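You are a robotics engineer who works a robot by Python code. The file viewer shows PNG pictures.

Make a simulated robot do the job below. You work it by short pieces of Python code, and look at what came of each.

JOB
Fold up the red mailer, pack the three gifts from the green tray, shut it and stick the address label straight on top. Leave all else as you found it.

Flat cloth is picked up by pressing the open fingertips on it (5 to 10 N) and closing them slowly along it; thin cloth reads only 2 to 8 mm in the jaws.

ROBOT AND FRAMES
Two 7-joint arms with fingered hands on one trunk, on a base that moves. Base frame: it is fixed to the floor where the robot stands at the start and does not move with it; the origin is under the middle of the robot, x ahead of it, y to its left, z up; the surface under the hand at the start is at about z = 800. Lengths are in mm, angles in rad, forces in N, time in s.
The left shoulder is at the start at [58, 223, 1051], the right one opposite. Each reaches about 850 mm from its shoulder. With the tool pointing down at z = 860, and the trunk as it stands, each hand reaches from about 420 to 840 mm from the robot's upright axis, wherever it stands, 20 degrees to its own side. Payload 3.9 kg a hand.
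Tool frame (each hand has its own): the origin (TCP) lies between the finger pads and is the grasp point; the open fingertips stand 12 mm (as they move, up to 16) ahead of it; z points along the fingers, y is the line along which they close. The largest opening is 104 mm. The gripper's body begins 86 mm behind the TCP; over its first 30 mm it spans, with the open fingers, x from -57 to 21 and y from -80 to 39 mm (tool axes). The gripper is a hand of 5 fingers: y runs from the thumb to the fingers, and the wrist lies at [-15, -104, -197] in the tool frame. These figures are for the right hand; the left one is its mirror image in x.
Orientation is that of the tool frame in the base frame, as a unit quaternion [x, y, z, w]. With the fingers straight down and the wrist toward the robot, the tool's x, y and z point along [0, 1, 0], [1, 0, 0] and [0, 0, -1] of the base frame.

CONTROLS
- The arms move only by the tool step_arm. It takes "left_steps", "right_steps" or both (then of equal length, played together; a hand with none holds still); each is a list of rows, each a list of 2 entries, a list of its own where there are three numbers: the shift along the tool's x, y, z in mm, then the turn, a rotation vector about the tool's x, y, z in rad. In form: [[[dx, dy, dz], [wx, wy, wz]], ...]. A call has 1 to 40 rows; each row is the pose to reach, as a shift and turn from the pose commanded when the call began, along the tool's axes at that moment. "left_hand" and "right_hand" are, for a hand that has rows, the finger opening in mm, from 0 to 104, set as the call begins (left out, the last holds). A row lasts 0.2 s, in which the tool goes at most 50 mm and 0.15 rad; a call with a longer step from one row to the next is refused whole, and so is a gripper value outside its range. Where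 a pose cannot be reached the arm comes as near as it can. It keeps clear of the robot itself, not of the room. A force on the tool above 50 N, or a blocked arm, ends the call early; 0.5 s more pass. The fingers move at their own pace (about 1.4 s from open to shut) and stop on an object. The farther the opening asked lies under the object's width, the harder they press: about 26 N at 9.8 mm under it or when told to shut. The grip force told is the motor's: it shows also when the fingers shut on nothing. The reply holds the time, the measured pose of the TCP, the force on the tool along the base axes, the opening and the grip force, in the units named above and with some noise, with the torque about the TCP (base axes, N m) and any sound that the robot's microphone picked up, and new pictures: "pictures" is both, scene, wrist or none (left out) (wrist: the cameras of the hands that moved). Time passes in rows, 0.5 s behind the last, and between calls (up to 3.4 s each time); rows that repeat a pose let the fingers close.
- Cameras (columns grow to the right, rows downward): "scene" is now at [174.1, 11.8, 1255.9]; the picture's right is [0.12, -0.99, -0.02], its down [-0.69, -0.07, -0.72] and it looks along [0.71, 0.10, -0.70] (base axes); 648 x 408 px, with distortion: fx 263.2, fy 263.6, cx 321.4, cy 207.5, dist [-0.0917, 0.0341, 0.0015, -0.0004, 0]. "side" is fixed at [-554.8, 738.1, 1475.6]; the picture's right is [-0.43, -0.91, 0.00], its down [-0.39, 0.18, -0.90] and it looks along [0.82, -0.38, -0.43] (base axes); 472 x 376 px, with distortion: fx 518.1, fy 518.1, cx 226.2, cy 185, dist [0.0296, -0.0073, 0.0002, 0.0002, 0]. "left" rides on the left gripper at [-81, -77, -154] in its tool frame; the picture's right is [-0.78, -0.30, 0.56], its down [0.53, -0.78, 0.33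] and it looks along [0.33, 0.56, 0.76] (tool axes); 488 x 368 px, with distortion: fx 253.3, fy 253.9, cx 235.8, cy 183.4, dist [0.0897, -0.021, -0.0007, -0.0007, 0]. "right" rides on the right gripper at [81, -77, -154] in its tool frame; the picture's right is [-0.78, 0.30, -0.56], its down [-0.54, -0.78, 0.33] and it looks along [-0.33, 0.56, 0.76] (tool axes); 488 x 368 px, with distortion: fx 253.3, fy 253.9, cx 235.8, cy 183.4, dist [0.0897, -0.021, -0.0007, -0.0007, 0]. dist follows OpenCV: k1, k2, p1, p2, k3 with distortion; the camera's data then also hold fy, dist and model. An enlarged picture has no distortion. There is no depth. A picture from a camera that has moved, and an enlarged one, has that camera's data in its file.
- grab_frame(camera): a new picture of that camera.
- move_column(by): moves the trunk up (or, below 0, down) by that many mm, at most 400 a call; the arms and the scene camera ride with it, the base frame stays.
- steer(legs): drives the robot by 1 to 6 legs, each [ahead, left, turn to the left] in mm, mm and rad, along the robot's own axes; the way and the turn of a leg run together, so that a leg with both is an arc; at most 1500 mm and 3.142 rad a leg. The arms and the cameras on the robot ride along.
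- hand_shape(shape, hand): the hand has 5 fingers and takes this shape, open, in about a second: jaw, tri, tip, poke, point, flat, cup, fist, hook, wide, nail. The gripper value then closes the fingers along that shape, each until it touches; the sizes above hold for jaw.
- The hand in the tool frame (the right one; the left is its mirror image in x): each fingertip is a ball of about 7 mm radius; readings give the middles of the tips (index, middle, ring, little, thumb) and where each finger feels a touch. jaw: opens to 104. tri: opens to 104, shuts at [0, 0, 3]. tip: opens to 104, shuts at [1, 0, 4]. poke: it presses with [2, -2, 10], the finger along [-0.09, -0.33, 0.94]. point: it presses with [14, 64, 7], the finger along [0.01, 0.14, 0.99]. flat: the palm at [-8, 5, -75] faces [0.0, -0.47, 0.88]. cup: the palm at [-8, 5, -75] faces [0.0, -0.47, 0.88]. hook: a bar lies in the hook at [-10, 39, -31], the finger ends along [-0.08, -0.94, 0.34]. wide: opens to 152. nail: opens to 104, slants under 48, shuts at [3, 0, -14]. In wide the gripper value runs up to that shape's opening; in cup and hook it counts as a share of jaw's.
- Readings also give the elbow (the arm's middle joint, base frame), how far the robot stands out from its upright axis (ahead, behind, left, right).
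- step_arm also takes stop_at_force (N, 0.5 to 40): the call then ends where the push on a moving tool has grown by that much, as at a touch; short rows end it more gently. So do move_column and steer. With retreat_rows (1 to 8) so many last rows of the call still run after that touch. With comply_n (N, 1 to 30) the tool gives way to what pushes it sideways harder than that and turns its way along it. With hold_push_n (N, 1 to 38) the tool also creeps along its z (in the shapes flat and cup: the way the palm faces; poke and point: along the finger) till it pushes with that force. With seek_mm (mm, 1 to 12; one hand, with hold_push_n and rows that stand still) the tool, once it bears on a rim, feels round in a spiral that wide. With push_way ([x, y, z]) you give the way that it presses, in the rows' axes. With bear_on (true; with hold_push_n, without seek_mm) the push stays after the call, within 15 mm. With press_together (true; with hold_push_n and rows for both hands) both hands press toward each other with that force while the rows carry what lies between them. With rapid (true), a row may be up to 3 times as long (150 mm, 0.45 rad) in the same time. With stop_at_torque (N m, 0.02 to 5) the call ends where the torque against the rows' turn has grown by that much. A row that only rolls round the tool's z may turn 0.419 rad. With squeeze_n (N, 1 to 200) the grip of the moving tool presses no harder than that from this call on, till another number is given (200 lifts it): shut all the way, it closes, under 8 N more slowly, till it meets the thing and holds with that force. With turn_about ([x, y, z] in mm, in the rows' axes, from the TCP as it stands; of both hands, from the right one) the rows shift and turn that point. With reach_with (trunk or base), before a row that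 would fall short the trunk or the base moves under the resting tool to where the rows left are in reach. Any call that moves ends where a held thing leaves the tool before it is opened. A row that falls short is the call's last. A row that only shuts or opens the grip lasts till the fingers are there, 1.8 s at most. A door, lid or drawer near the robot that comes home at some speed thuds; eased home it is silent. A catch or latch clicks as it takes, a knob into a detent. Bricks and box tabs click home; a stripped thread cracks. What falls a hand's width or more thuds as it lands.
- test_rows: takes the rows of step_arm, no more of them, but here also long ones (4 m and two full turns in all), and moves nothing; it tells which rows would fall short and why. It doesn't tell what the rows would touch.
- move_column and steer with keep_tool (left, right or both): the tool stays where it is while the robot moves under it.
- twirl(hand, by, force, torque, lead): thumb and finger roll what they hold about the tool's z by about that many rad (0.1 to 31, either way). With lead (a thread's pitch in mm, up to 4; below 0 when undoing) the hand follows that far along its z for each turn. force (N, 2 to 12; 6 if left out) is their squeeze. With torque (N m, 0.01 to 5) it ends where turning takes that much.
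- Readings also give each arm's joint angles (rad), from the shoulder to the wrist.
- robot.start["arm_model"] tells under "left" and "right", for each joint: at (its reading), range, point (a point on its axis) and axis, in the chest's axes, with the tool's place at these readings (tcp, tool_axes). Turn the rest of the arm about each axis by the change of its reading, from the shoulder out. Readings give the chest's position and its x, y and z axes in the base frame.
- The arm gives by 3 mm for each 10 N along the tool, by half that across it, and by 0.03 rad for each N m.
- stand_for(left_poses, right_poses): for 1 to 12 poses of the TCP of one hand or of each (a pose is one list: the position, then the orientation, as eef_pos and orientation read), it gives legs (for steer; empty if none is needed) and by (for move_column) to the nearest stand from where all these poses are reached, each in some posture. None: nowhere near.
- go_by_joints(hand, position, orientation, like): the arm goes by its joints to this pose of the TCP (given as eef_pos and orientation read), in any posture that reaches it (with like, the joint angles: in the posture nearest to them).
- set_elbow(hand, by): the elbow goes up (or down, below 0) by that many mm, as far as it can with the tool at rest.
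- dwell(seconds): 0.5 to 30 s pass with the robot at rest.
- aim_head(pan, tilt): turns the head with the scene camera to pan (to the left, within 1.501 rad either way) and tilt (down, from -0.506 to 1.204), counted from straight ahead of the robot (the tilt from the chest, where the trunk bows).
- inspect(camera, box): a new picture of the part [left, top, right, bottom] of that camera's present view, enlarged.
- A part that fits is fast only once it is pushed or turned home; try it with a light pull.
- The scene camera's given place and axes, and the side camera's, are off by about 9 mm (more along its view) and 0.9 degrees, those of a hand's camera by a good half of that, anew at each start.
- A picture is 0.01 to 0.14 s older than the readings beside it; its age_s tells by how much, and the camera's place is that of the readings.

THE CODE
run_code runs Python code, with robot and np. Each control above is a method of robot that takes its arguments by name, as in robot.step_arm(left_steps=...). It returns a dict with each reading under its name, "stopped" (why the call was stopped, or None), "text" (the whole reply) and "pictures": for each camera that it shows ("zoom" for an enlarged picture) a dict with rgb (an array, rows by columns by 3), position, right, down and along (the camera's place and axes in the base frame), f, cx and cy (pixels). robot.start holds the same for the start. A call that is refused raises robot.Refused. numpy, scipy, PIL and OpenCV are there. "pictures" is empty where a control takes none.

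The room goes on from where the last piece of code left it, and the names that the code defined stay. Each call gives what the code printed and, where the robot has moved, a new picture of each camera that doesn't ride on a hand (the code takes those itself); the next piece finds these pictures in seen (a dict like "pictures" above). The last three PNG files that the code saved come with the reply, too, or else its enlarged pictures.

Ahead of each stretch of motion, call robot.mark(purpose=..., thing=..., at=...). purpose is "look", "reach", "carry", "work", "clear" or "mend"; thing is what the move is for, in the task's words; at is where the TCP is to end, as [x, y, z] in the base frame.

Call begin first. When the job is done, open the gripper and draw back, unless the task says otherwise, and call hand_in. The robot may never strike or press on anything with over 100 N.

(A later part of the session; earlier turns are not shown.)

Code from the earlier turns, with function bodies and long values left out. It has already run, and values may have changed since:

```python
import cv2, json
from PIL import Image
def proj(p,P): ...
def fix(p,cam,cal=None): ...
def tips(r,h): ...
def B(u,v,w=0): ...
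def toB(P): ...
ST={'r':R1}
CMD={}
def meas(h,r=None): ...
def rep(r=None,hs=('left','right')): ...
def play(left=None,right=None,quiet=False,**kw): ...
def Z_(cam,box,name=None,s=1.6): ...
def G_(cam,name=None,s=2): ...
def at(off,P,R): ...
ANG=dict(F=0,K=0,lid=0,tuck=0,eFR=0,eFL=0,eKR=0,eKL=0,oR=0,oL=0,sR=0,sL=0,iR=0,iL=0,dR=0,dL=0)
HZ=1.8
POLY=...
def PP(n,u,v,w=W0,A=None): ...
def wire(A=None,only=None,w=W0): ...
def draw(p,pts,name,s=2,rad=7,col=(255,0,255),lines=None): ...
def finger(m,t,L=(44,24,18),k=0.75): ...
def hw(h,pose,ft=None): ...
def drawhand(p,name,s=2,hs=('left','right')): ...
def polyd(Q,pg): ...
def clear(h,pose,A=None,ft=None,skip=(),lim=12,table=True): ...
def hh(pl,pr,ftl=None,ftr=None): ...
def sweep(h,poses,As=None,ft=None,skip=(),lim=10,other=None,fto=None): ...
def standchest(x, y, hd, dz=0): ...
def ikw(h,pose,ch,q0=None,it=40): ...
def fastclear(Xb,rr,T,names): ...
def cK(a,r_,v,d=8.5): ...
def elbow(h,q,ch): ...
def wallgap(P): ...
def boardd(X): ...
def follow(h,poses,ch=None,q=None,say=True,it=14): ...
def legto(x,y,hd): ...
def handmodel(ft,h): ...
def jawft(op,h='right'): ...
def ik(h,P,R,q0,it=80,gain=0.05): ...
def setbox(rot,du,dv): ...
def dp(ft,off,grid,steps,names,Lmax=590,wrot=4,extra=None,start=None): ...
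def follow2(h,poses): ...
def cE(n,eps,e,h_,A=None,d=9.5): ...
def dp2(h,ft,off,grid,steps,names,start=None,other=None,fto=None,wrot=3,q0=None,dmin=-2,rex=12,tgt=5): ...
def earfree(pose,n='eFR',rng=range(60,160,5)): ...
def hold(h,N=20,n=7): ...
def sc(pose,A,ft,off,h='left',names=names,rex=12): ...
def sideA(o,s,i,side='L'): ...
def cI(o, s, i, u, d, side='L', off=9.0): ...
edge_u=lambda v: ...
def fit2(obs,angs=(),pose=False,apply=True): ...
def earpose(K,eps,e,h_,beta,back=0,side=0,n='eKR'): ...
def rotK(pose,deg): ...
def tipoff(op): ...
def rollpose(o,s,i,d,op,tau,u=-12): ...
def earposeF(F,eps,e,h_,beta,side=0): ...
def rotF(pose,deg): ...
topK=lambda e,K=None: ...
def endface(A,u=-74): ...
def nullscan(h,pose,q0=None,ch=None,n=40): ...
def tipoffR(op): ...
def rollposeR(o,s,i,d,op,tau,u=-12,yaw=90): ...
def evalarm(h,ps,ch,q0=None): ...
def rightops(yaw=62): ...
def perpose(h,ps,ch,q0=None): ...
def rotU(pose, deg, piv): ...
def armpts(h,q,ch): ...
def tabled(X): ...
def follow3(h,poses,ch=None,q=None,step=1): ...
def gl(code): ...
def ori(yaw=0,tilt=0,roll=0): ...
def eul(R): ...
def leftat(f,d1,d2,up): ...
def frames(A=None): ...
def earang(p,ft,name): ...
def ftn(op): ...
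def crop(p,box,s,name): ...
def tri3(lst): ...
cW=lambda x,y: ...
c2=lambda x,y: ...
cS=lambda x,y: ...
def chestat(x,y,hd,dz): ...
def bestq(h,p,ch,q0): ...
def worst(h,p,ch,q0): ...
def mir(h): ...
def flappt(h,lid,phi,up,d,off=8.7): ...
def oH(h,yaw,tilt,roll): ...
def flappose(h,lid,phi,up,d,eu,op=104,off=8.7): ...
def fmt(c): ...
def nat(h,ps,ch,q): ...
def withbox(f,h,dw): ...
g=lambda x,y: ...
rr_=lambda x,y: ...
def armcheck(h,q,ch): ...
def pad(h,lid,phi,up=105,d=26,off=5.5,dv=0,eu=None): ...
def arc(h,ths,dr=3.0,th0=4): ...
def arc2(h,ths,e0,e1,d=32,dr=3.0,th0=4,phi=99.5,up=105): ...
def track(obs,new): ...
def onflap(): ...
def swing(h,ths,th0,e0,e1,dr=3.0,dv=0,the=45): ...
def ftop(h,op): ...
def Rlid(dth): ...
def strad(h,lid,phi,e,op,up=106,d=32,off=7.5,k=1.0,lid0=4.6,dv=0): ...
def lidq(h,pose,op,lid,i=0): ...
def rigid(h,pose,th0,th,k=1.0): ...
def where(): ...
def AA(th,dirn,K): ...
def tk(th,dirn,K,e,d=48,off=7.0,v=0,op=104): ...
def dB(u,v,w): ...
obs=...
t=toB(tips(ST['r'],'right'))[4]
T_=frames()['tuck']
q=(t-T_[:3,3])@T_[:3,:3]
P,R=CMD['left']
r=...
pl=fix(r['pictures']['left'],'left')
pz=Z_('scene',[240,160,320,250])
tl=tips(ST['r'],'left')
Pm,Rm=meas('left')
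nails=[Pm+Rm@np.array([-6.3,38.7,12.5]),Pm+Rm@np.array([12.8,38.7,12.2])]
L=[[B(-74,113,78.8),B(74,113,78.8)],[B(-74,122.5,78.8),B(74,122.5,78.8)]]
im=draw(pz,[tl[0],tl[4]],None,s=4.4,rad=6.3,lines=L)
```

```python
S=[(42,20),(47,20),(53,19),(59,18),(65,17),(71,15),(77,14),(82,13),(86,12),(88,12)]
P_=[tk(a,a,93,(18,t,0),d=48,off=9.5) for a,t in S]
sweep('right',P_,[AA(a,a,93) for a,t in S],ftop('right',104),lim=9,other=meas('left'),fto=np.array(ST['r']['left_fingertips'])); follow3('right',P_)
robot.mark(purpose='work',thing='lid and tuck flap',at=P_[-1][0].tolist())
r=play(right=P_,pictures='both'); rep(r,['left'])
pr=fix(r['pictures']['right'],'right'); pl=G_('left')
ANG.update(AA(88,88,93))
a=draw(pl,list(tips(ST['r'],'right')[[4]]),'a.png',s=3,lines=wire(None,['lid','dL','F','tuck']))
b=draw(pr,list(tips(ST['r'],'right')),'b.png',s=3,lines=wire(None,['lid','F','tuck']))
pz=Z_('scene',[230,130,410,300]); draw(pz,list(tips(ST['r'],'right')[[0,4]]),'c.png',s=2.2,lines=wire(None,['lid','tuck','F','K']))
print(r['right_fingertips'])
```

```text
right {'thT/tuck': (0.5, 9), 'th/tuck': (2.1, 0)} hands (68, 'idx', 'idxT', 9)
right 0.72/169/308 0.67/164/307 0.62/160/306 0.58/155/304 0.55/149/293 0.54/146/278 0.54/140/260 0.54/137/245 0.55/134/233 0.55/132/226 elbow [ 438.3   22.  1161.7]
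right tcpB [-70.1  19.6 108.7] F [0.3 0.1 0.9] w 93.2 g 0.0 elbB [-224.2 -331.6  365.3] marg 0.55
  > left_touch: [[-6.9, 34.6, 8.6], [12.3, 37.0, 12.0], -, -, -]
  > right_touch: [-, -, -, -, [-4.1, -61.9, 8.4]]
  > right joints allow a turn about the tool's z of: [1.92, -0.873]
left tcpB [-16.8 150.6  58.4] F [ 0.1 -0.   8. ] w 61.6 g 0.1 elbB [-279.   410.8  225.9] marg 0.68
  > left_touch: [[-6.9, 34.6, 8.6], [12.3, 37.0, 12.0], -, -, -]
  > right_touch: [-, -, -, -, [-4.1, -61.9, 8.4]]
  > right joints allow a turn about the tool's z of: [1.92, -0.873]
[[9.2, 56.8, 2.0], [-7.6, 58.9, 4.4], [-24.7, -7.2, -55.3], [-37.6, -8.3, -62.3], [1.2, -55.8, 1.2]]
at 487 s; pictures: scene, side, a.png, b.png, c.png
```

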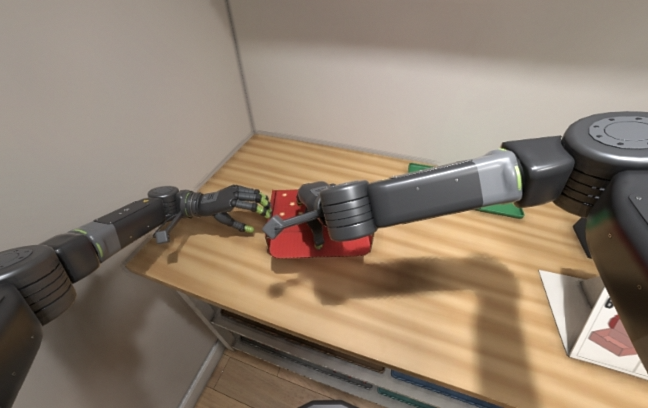

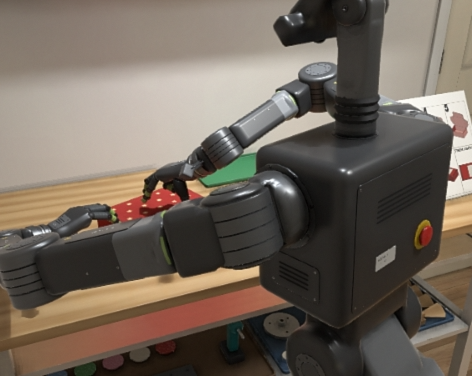

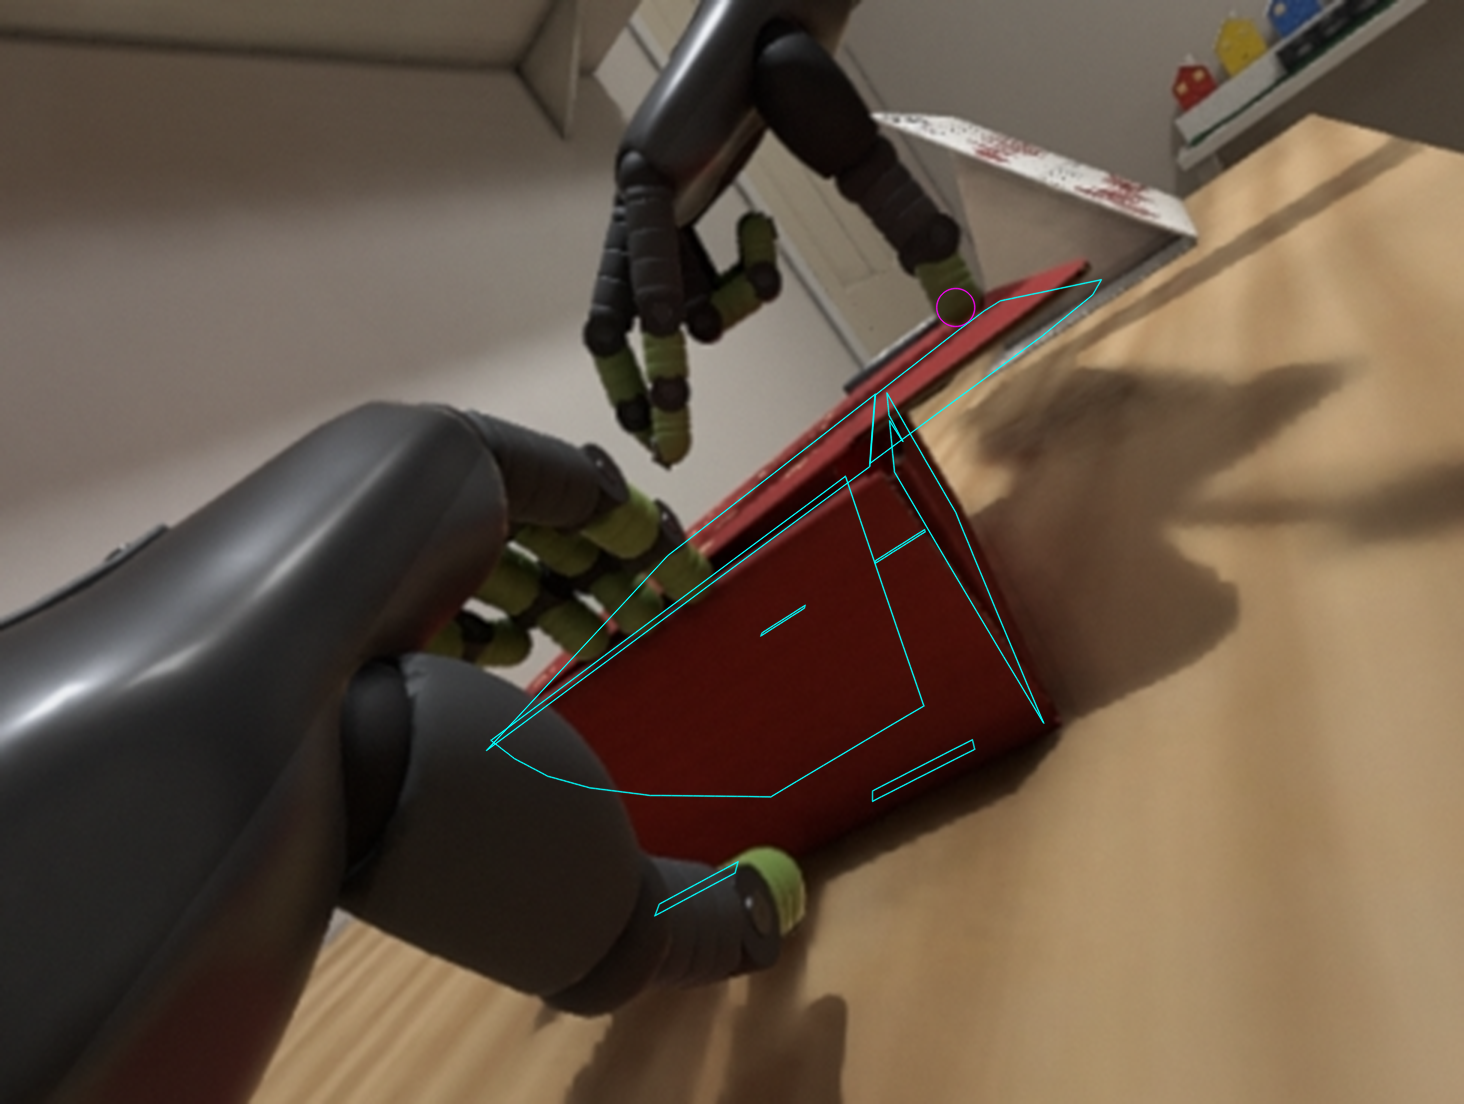

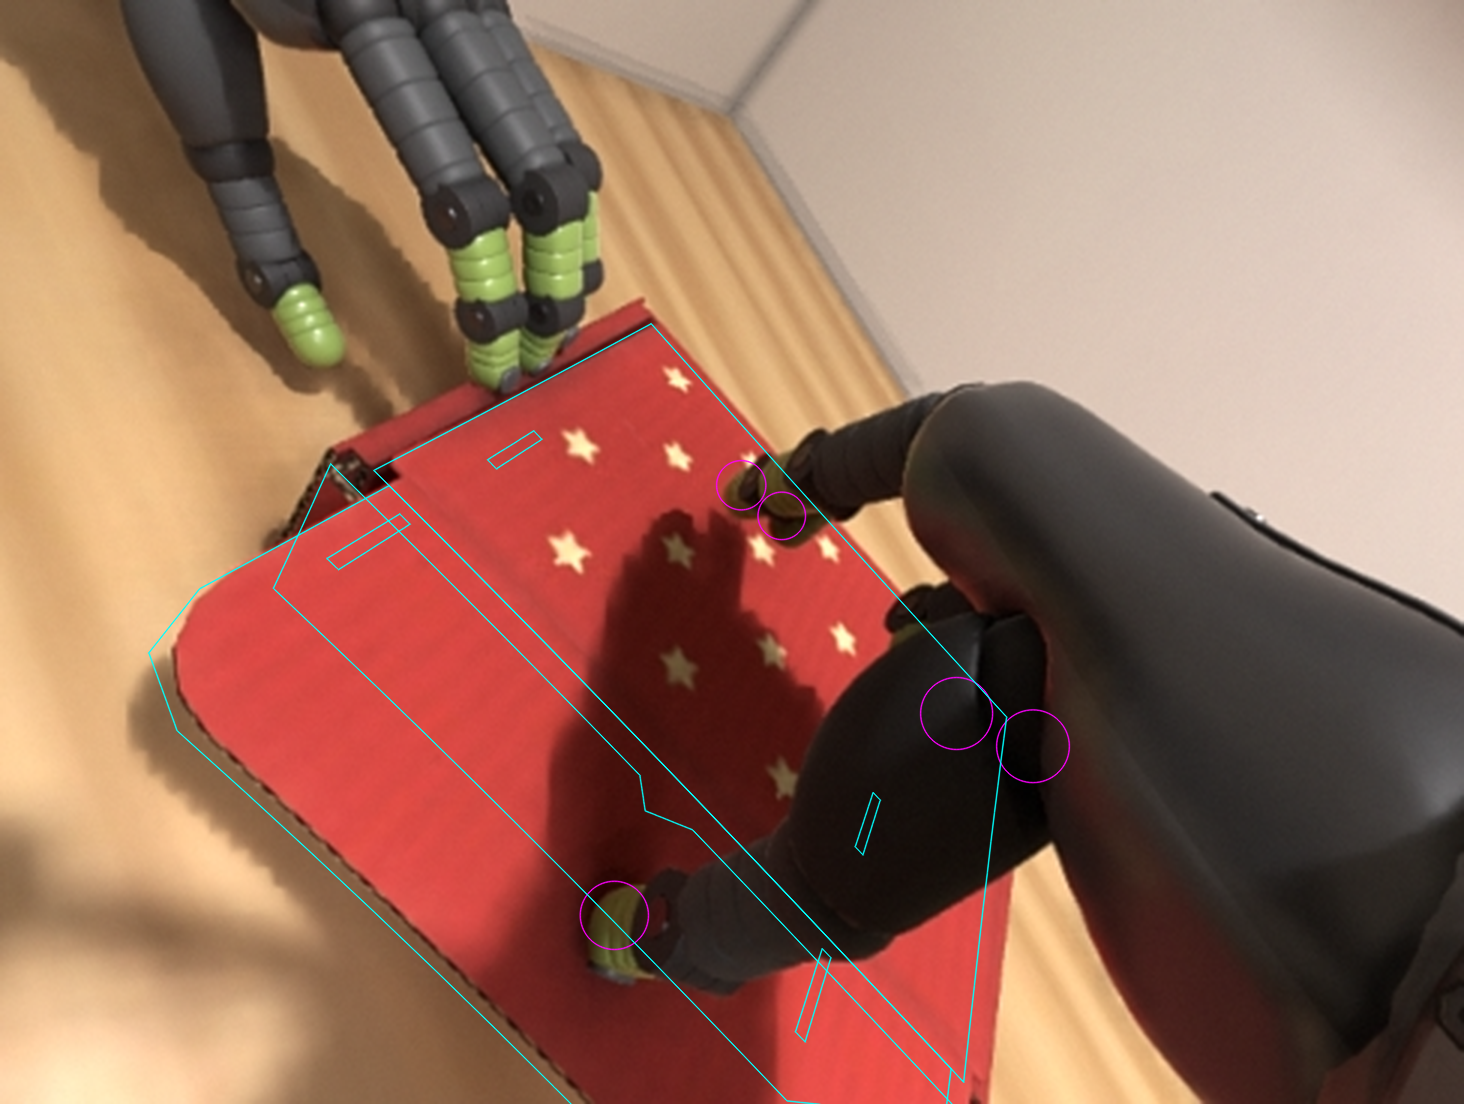

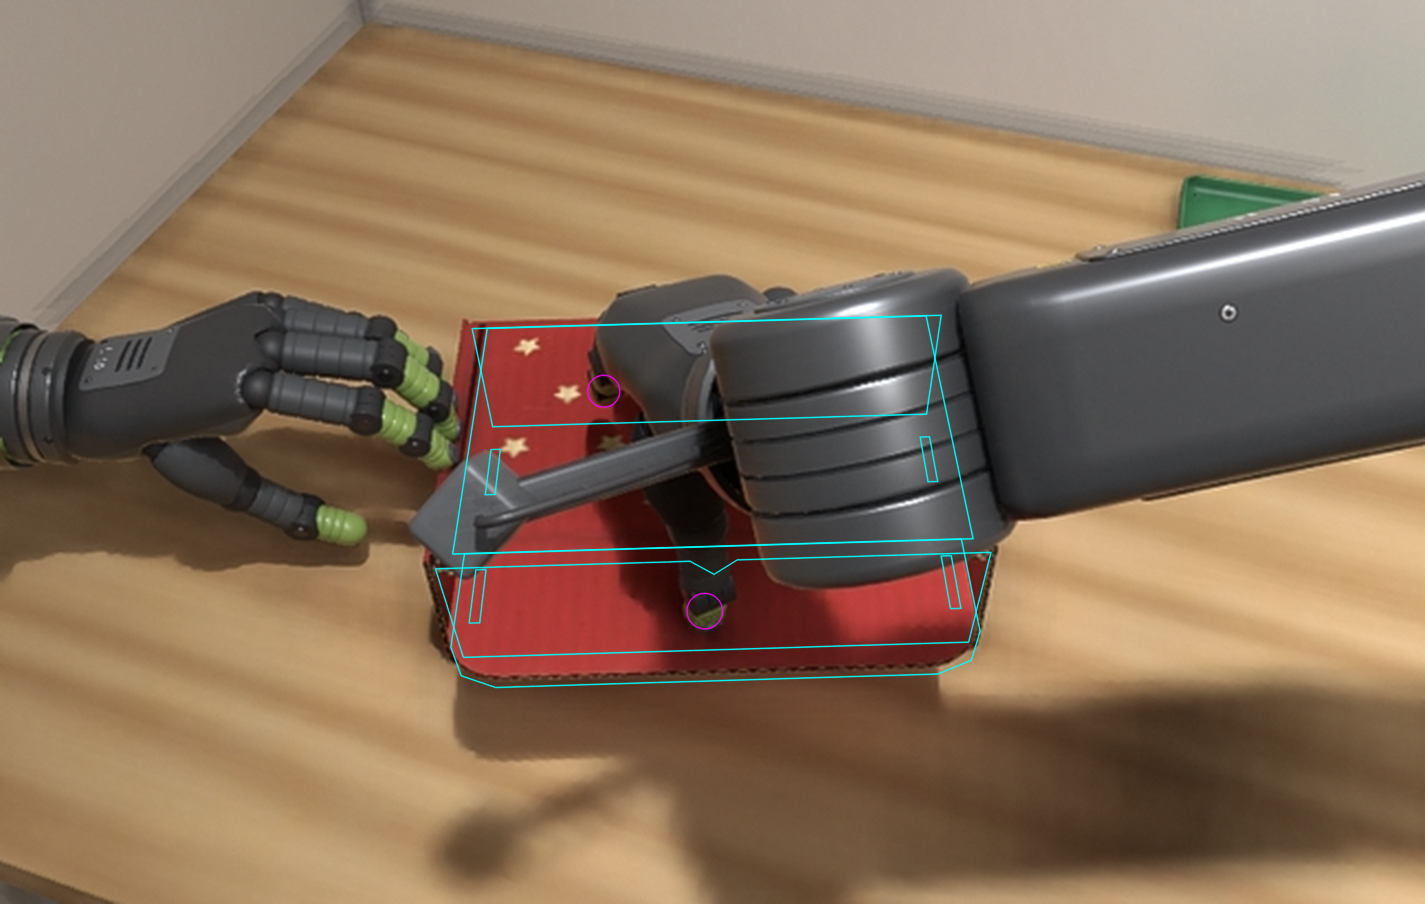

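```python
obs=[(pr,(395,462),3,'lid',(301,110.7,0.3)),(pr,(654,322),3,'lid',(151.5,110.7,0.3)),(pl,(1087,263),3,'tuck',(366,97,1.8)),(pl,(1060,720),3,'base',(-79,122.5,0)),
(pz,(715,672),2.2,'tuck',(370,0,1.8)),(pr,(332,452),3,'F',(-151.7,118,1.8)),(pl,(886,440),3,'lid',(301,110.7,1.8))]
fit2(obs[:2]+obs[3:6],('lid','K','tuck'),False,apply=False)
ANG.update(AA(86.5,86.5,89.5))
t=toB(tips(ST['r'],'right'))[4]; T_=frames()['tuck']; q=(t-T_[:3,3])@T_[:3,:3]; print('thumb on tuck',q[0]-301,q[1],HZ-q[2],t)
print('hinge',toB(PP('lid',151.5,0,1.8)),'crease',toB(PP('lid',301,0,1.8)))
a=draw(pl,list(tips(ST['r'],'right')[[4]]),'a.png',s=3,lines=wire(None,['lid','oL','F','tuck']))
b=draw(pr,list(tips(ST['r'],'right')),'b.png',s=3,lines=wire(None,['lid','F','tuck','oL']))
```

```text
box [554.  404.7 800. ] 17.33 {'lid': 85.2, 'K': 92.1, 'tuck': 0.9} res [2.8 2.3 2.4 0.3 3.7]
thumb on tuck 50.57860848187846 4.046461611954818 6.961285341742901 [-122.1    4.    96. ]
hinge [77.2 -0.  76.8] crease [-72.1   0.   85.9]
at 487 s; pictures: a.png, b.png
```

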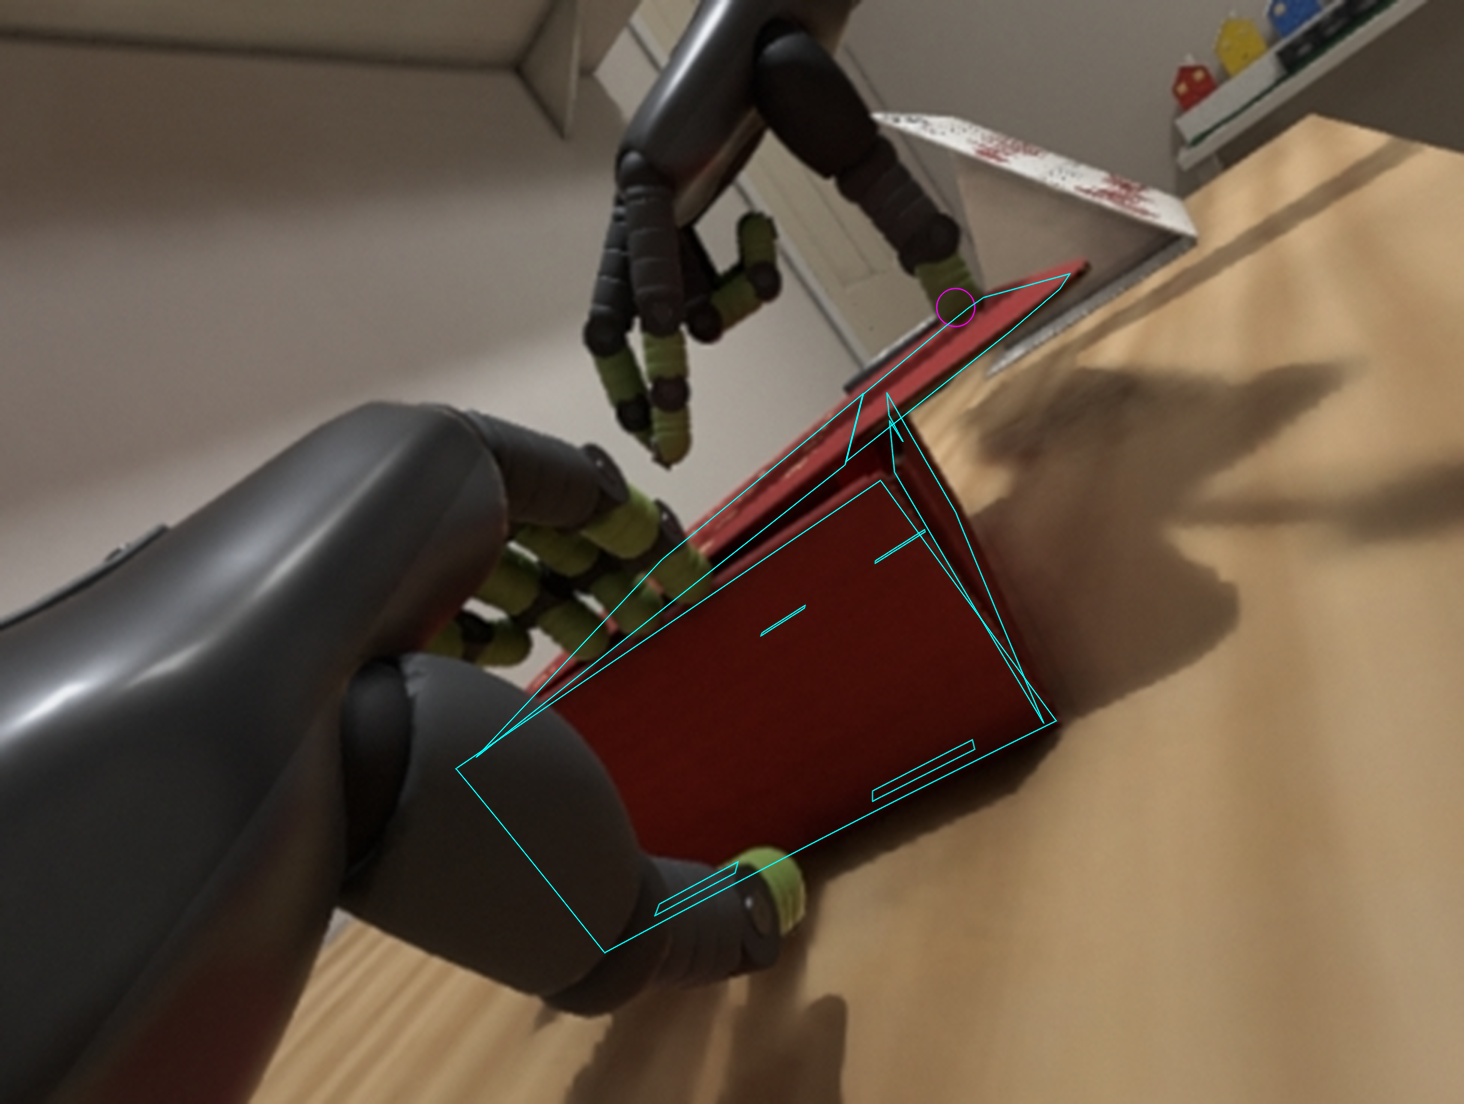

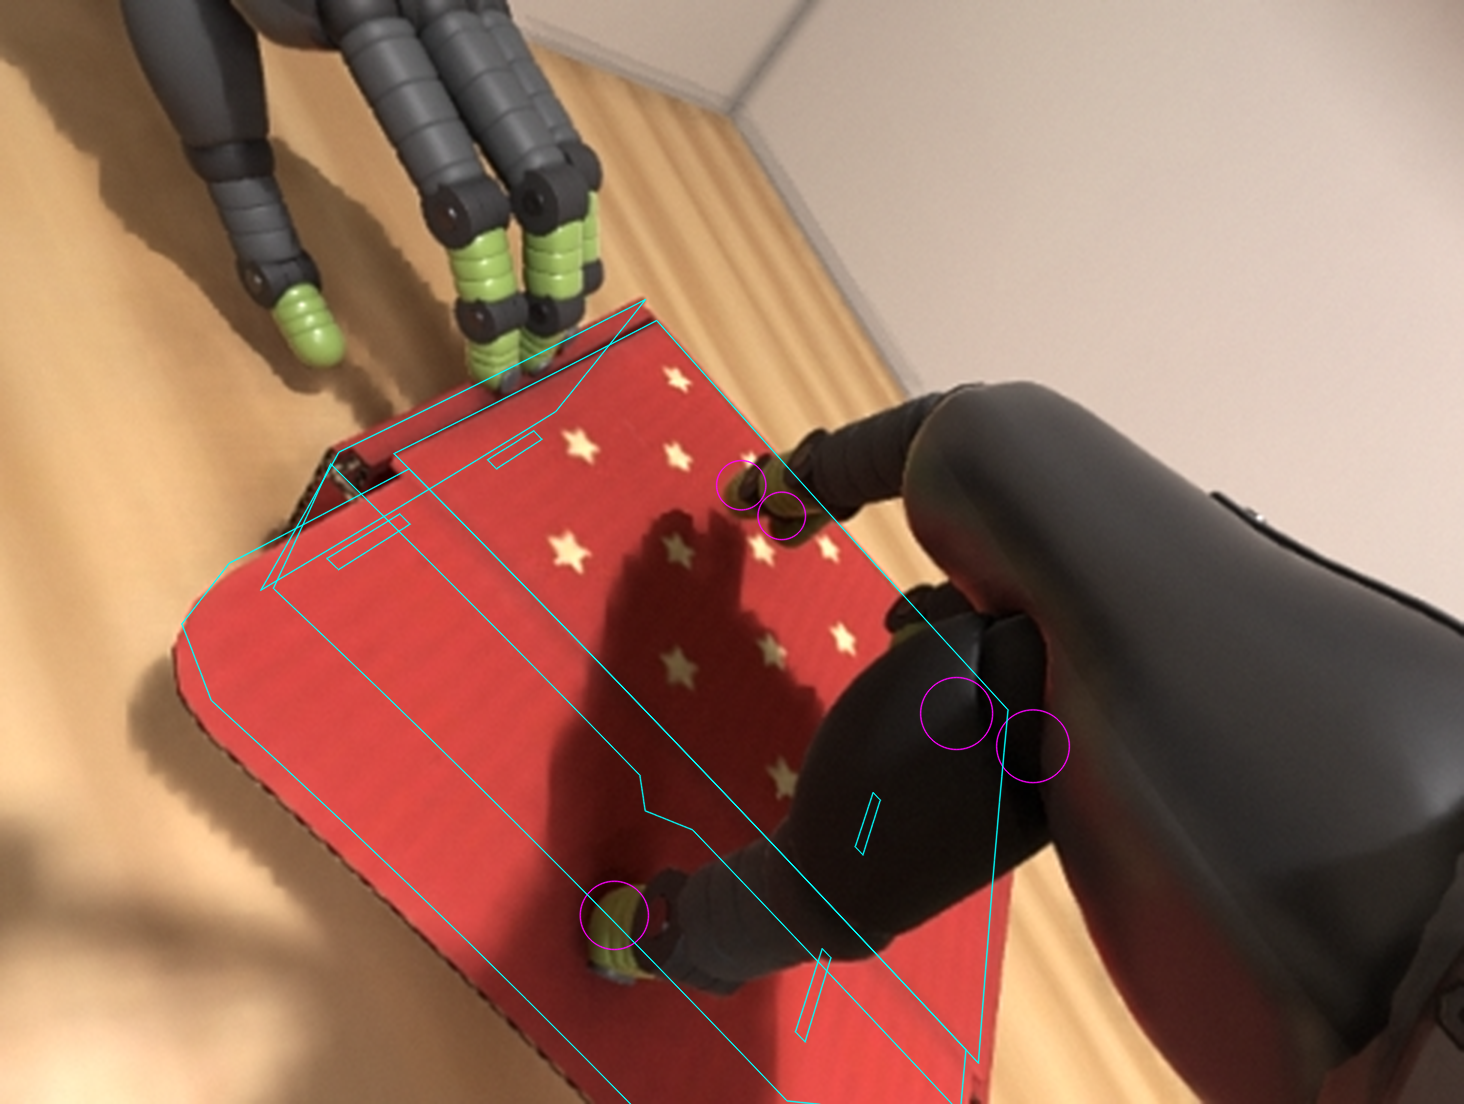

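```python
S=[(89,93,12,9),(89,101,13,8.5),(88.5,110,15,8),(88.5,119,18,7.5),(88,128,21,7),(88,137,24,7),(87.5,145,27,6.5),(87,152,29,6),(86.5,158,31,5.5),(86,162,32,5)]
P_=[tk(a,b,92,(18,t,0),d=48,off=o) for a,b,t,o in S]
sweep('right',P_,[AA(a,b,92) for a,b,t,o in S],ftop('right',104),lim=9); follow3('right',P_)
robot.mark(purpose='work',thing='tuck flap',at=P_[-1][0].tolist())
r=play(right=P_,stop_at_force=14,pictures='both'); rep(r,['left'])
pr=fix(r['pictures']['right'],'right'); pl=G_('left')
ANG.update(AA(86,160,92))
a=draw(pl,list(tips(ST['r'],'right')[[4]]),'a.png',s=3,lines=wire(None,['lid','F','tuck']))
b=draw(pr,list(tips(ST['r'],'right')),'b.png',s=3,lines=wire(None,['lid','F','tuck']))
print(r['right_fingertips'],toB(tips(r,'right')))
```

```text
right {'thT/tuck': (-4.0, 9), 'th/tuck': (0.6, 9), 'thT/F': (5.6, 9), 'ring/lid': (7.8, 9), 'th/F': (8.3, 9)} hands 
right 0.56/130/219 0.55/127/210 0.54/123/200 0.52/118/187 0.51/113/175 0.51/109/163 0.51/106/152 0.51/103/145 0.52/101/139 0.53/101/136 elbow [ 437.3   11.3 1098. ]
right tcpB [-50.8  15.8  79.4] F [-6.7 -1.8  7.5] w 91.8 g 0.0 elbB [-226.4 -339.9  303.6] marg 0.51
  > left_touch: [-, [11.5, 36.0, 10.8], -, -, -]
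  > right_touch: [-, -, -, -, [-1.1, -54.8, 6.2]]
  > right joints allow a turn about the tool's z of: [1.745, -4.014]
left tcpB [-16.1 152.3  58.7] F [1.  2.9 8.5] w 60.9 g 0.1 elbB [-279.4  411.2  227.1] marg 0.68
  > left_touch: [-, [11.5, 36.0, 10.8], -, -, -]
  > right_touch: [-, -, -, -, [-1.1, -54.8, 6.2]]
  > right joints allow a turn about the tool's z of: [1.745, -4.014]
[[9.2, 56.8, 2.0], [-7.6, 58.9, 4.4], [-24.7, -7.2, -55.3], [-37.6, -8.3, -62.3], [-0.3, -56.0, 1.0]] [[ -6.4  39.7 107.1]
 [  1.6  24.7 106.2]
 [-76.4 -18.3 122.9]
 [-76.8 -32.  128.4]
 [-95.8   1.1  49.5]]
at 489 s; pictures: scene, side, a.png, b.png
```

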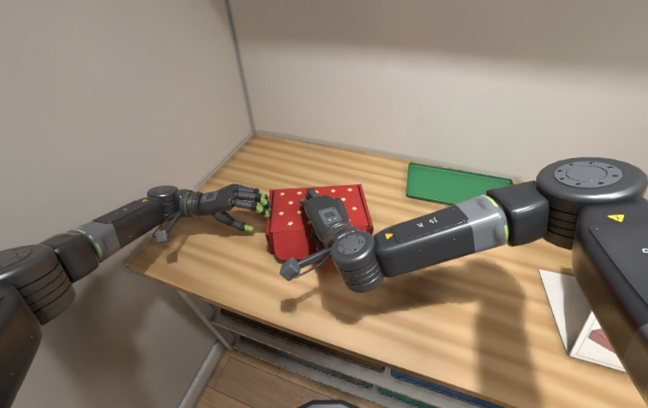

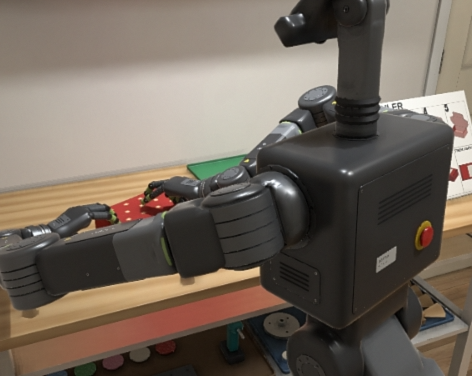

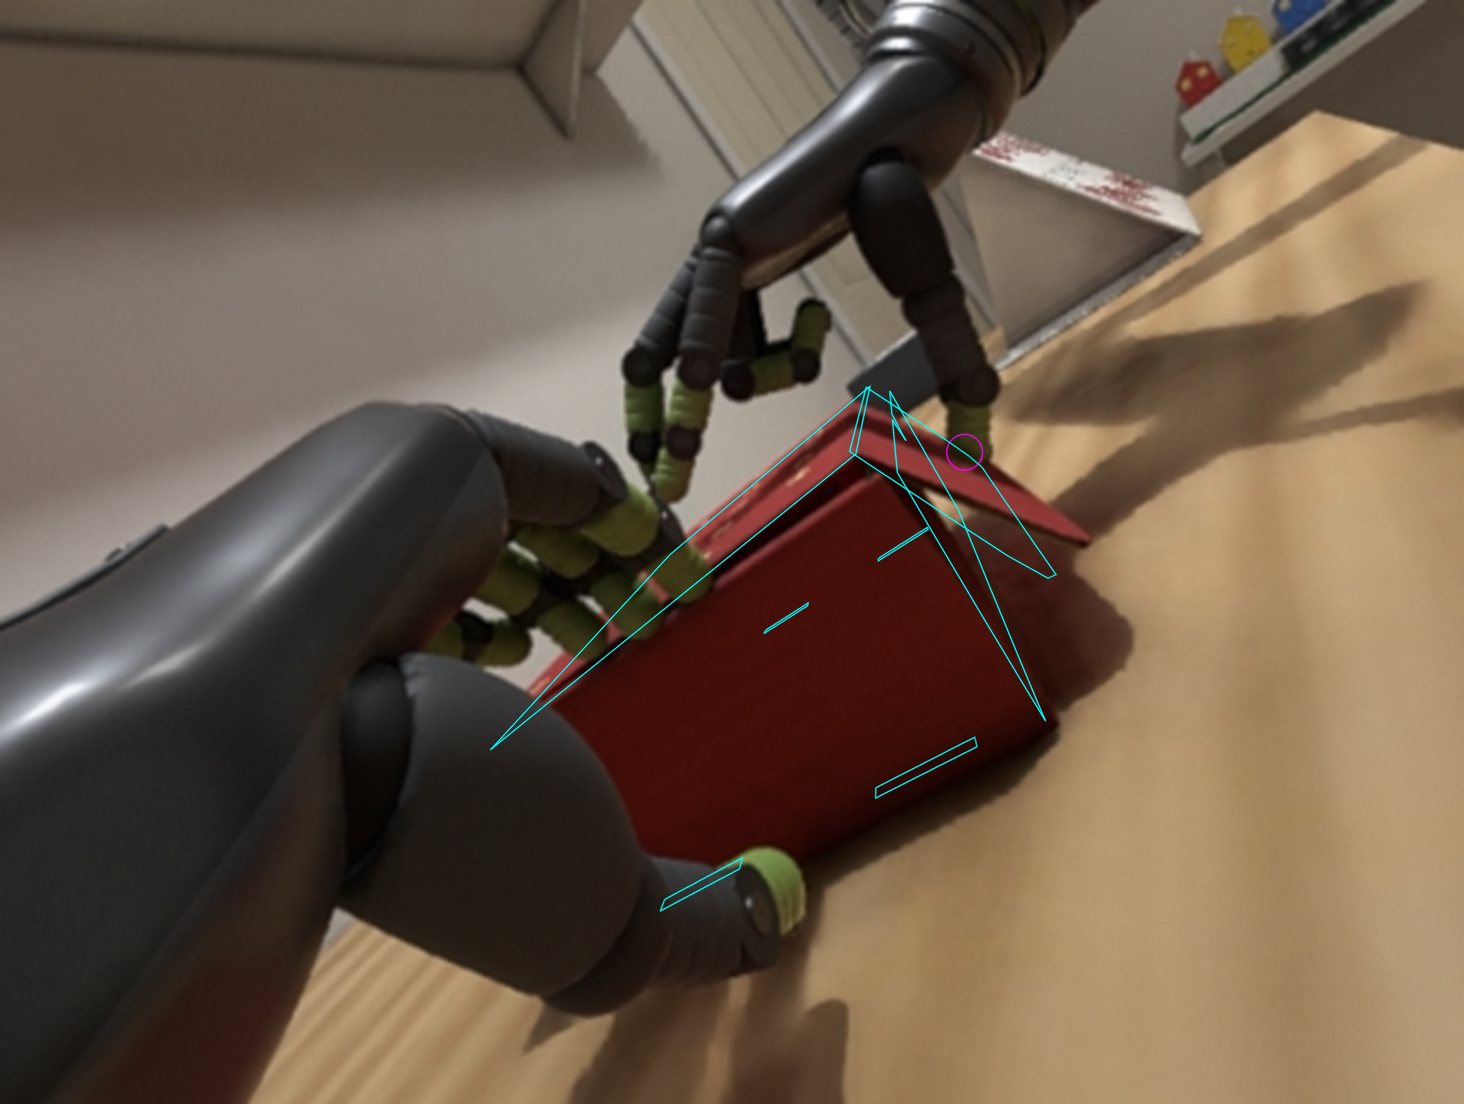

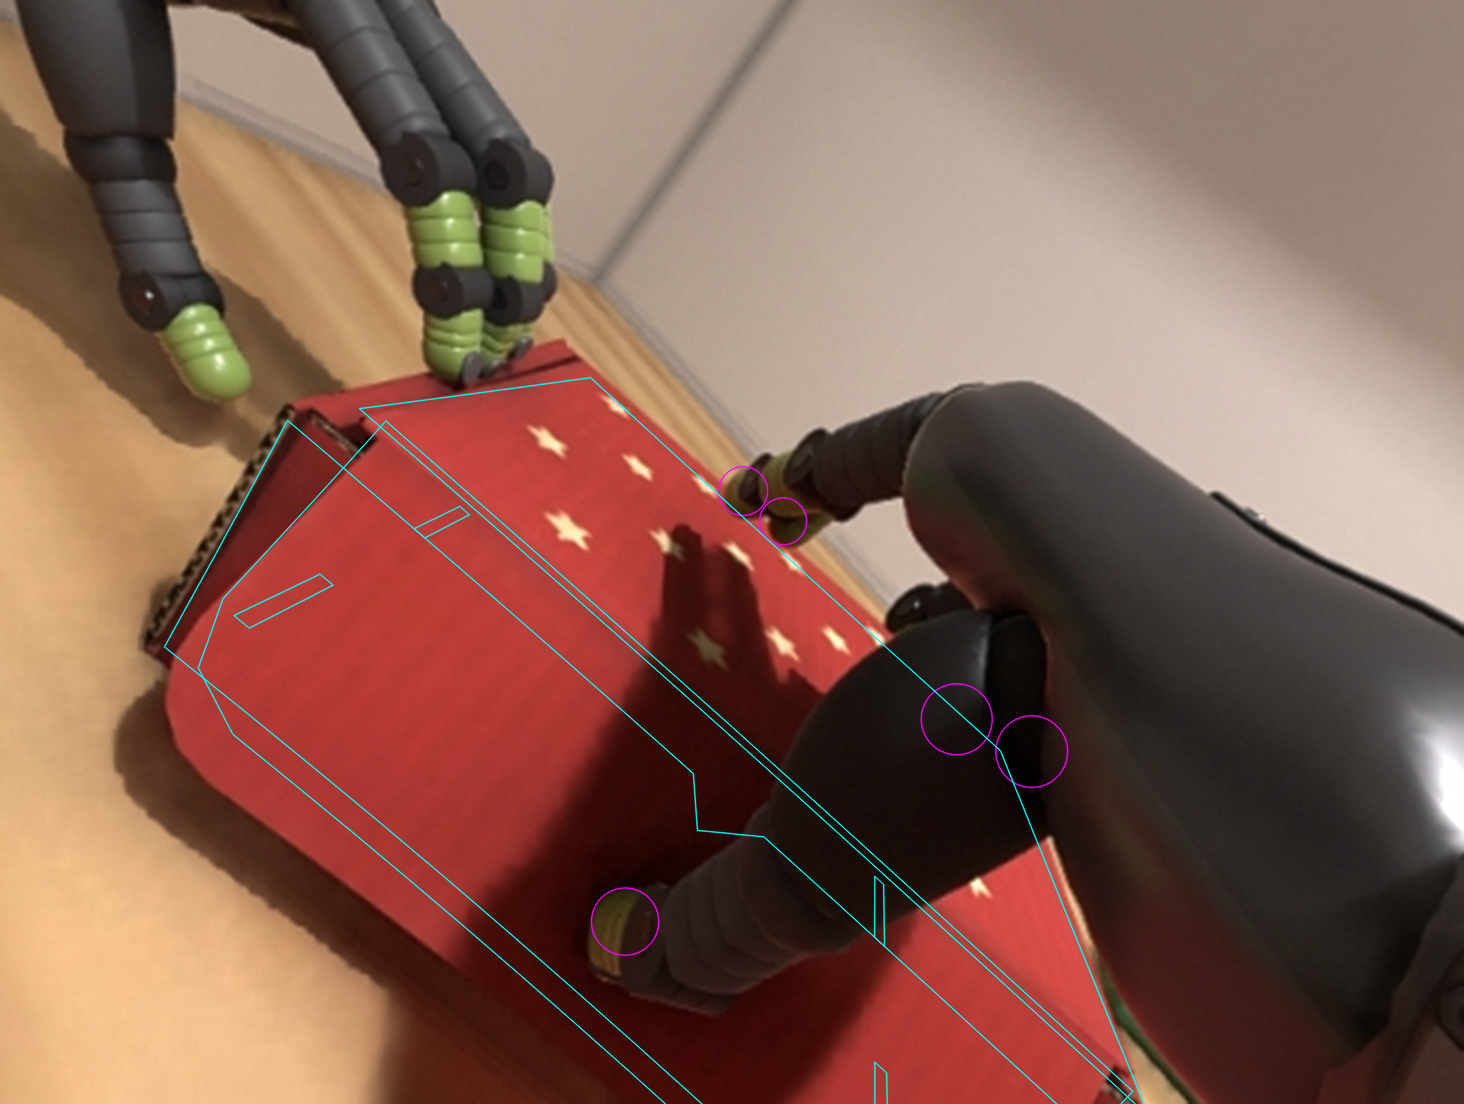

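```python
pz=Z_('scene',[230,140,410,300],'c.png',2.2)
ANG.update(AA(87,142,92))
obs=[(pr,(563,340),3,'oL',(76.5,198,0.3)),(pr,(290,408),3,'F',(-151.7,118,1.8)),(pr,(143,645),3,'base',(-79,122.5,0)),(pr,(355,425),3,'lid',(301,110.7,0.3)),(pl,(1060,722),3,'base',(-79,122.5,0))]
print(POLY['oL'])
pl2=G_('left'); pr2=G_('right')
Image.fromarray(pl2['rgb']).crop((220,80,420,260)).resize((1400,1260),Image.BICUBIC).save('a.png')
Image.fromarray(pr2['rgb']).resize((1464,1104),Image.BICUBIC).save('b.png')
```

```text
[(-78, 121), (-78, 196.5), (78, 196.5), (78, 121)]
at 493 s; pictures: c.png, a.png, b.png
```

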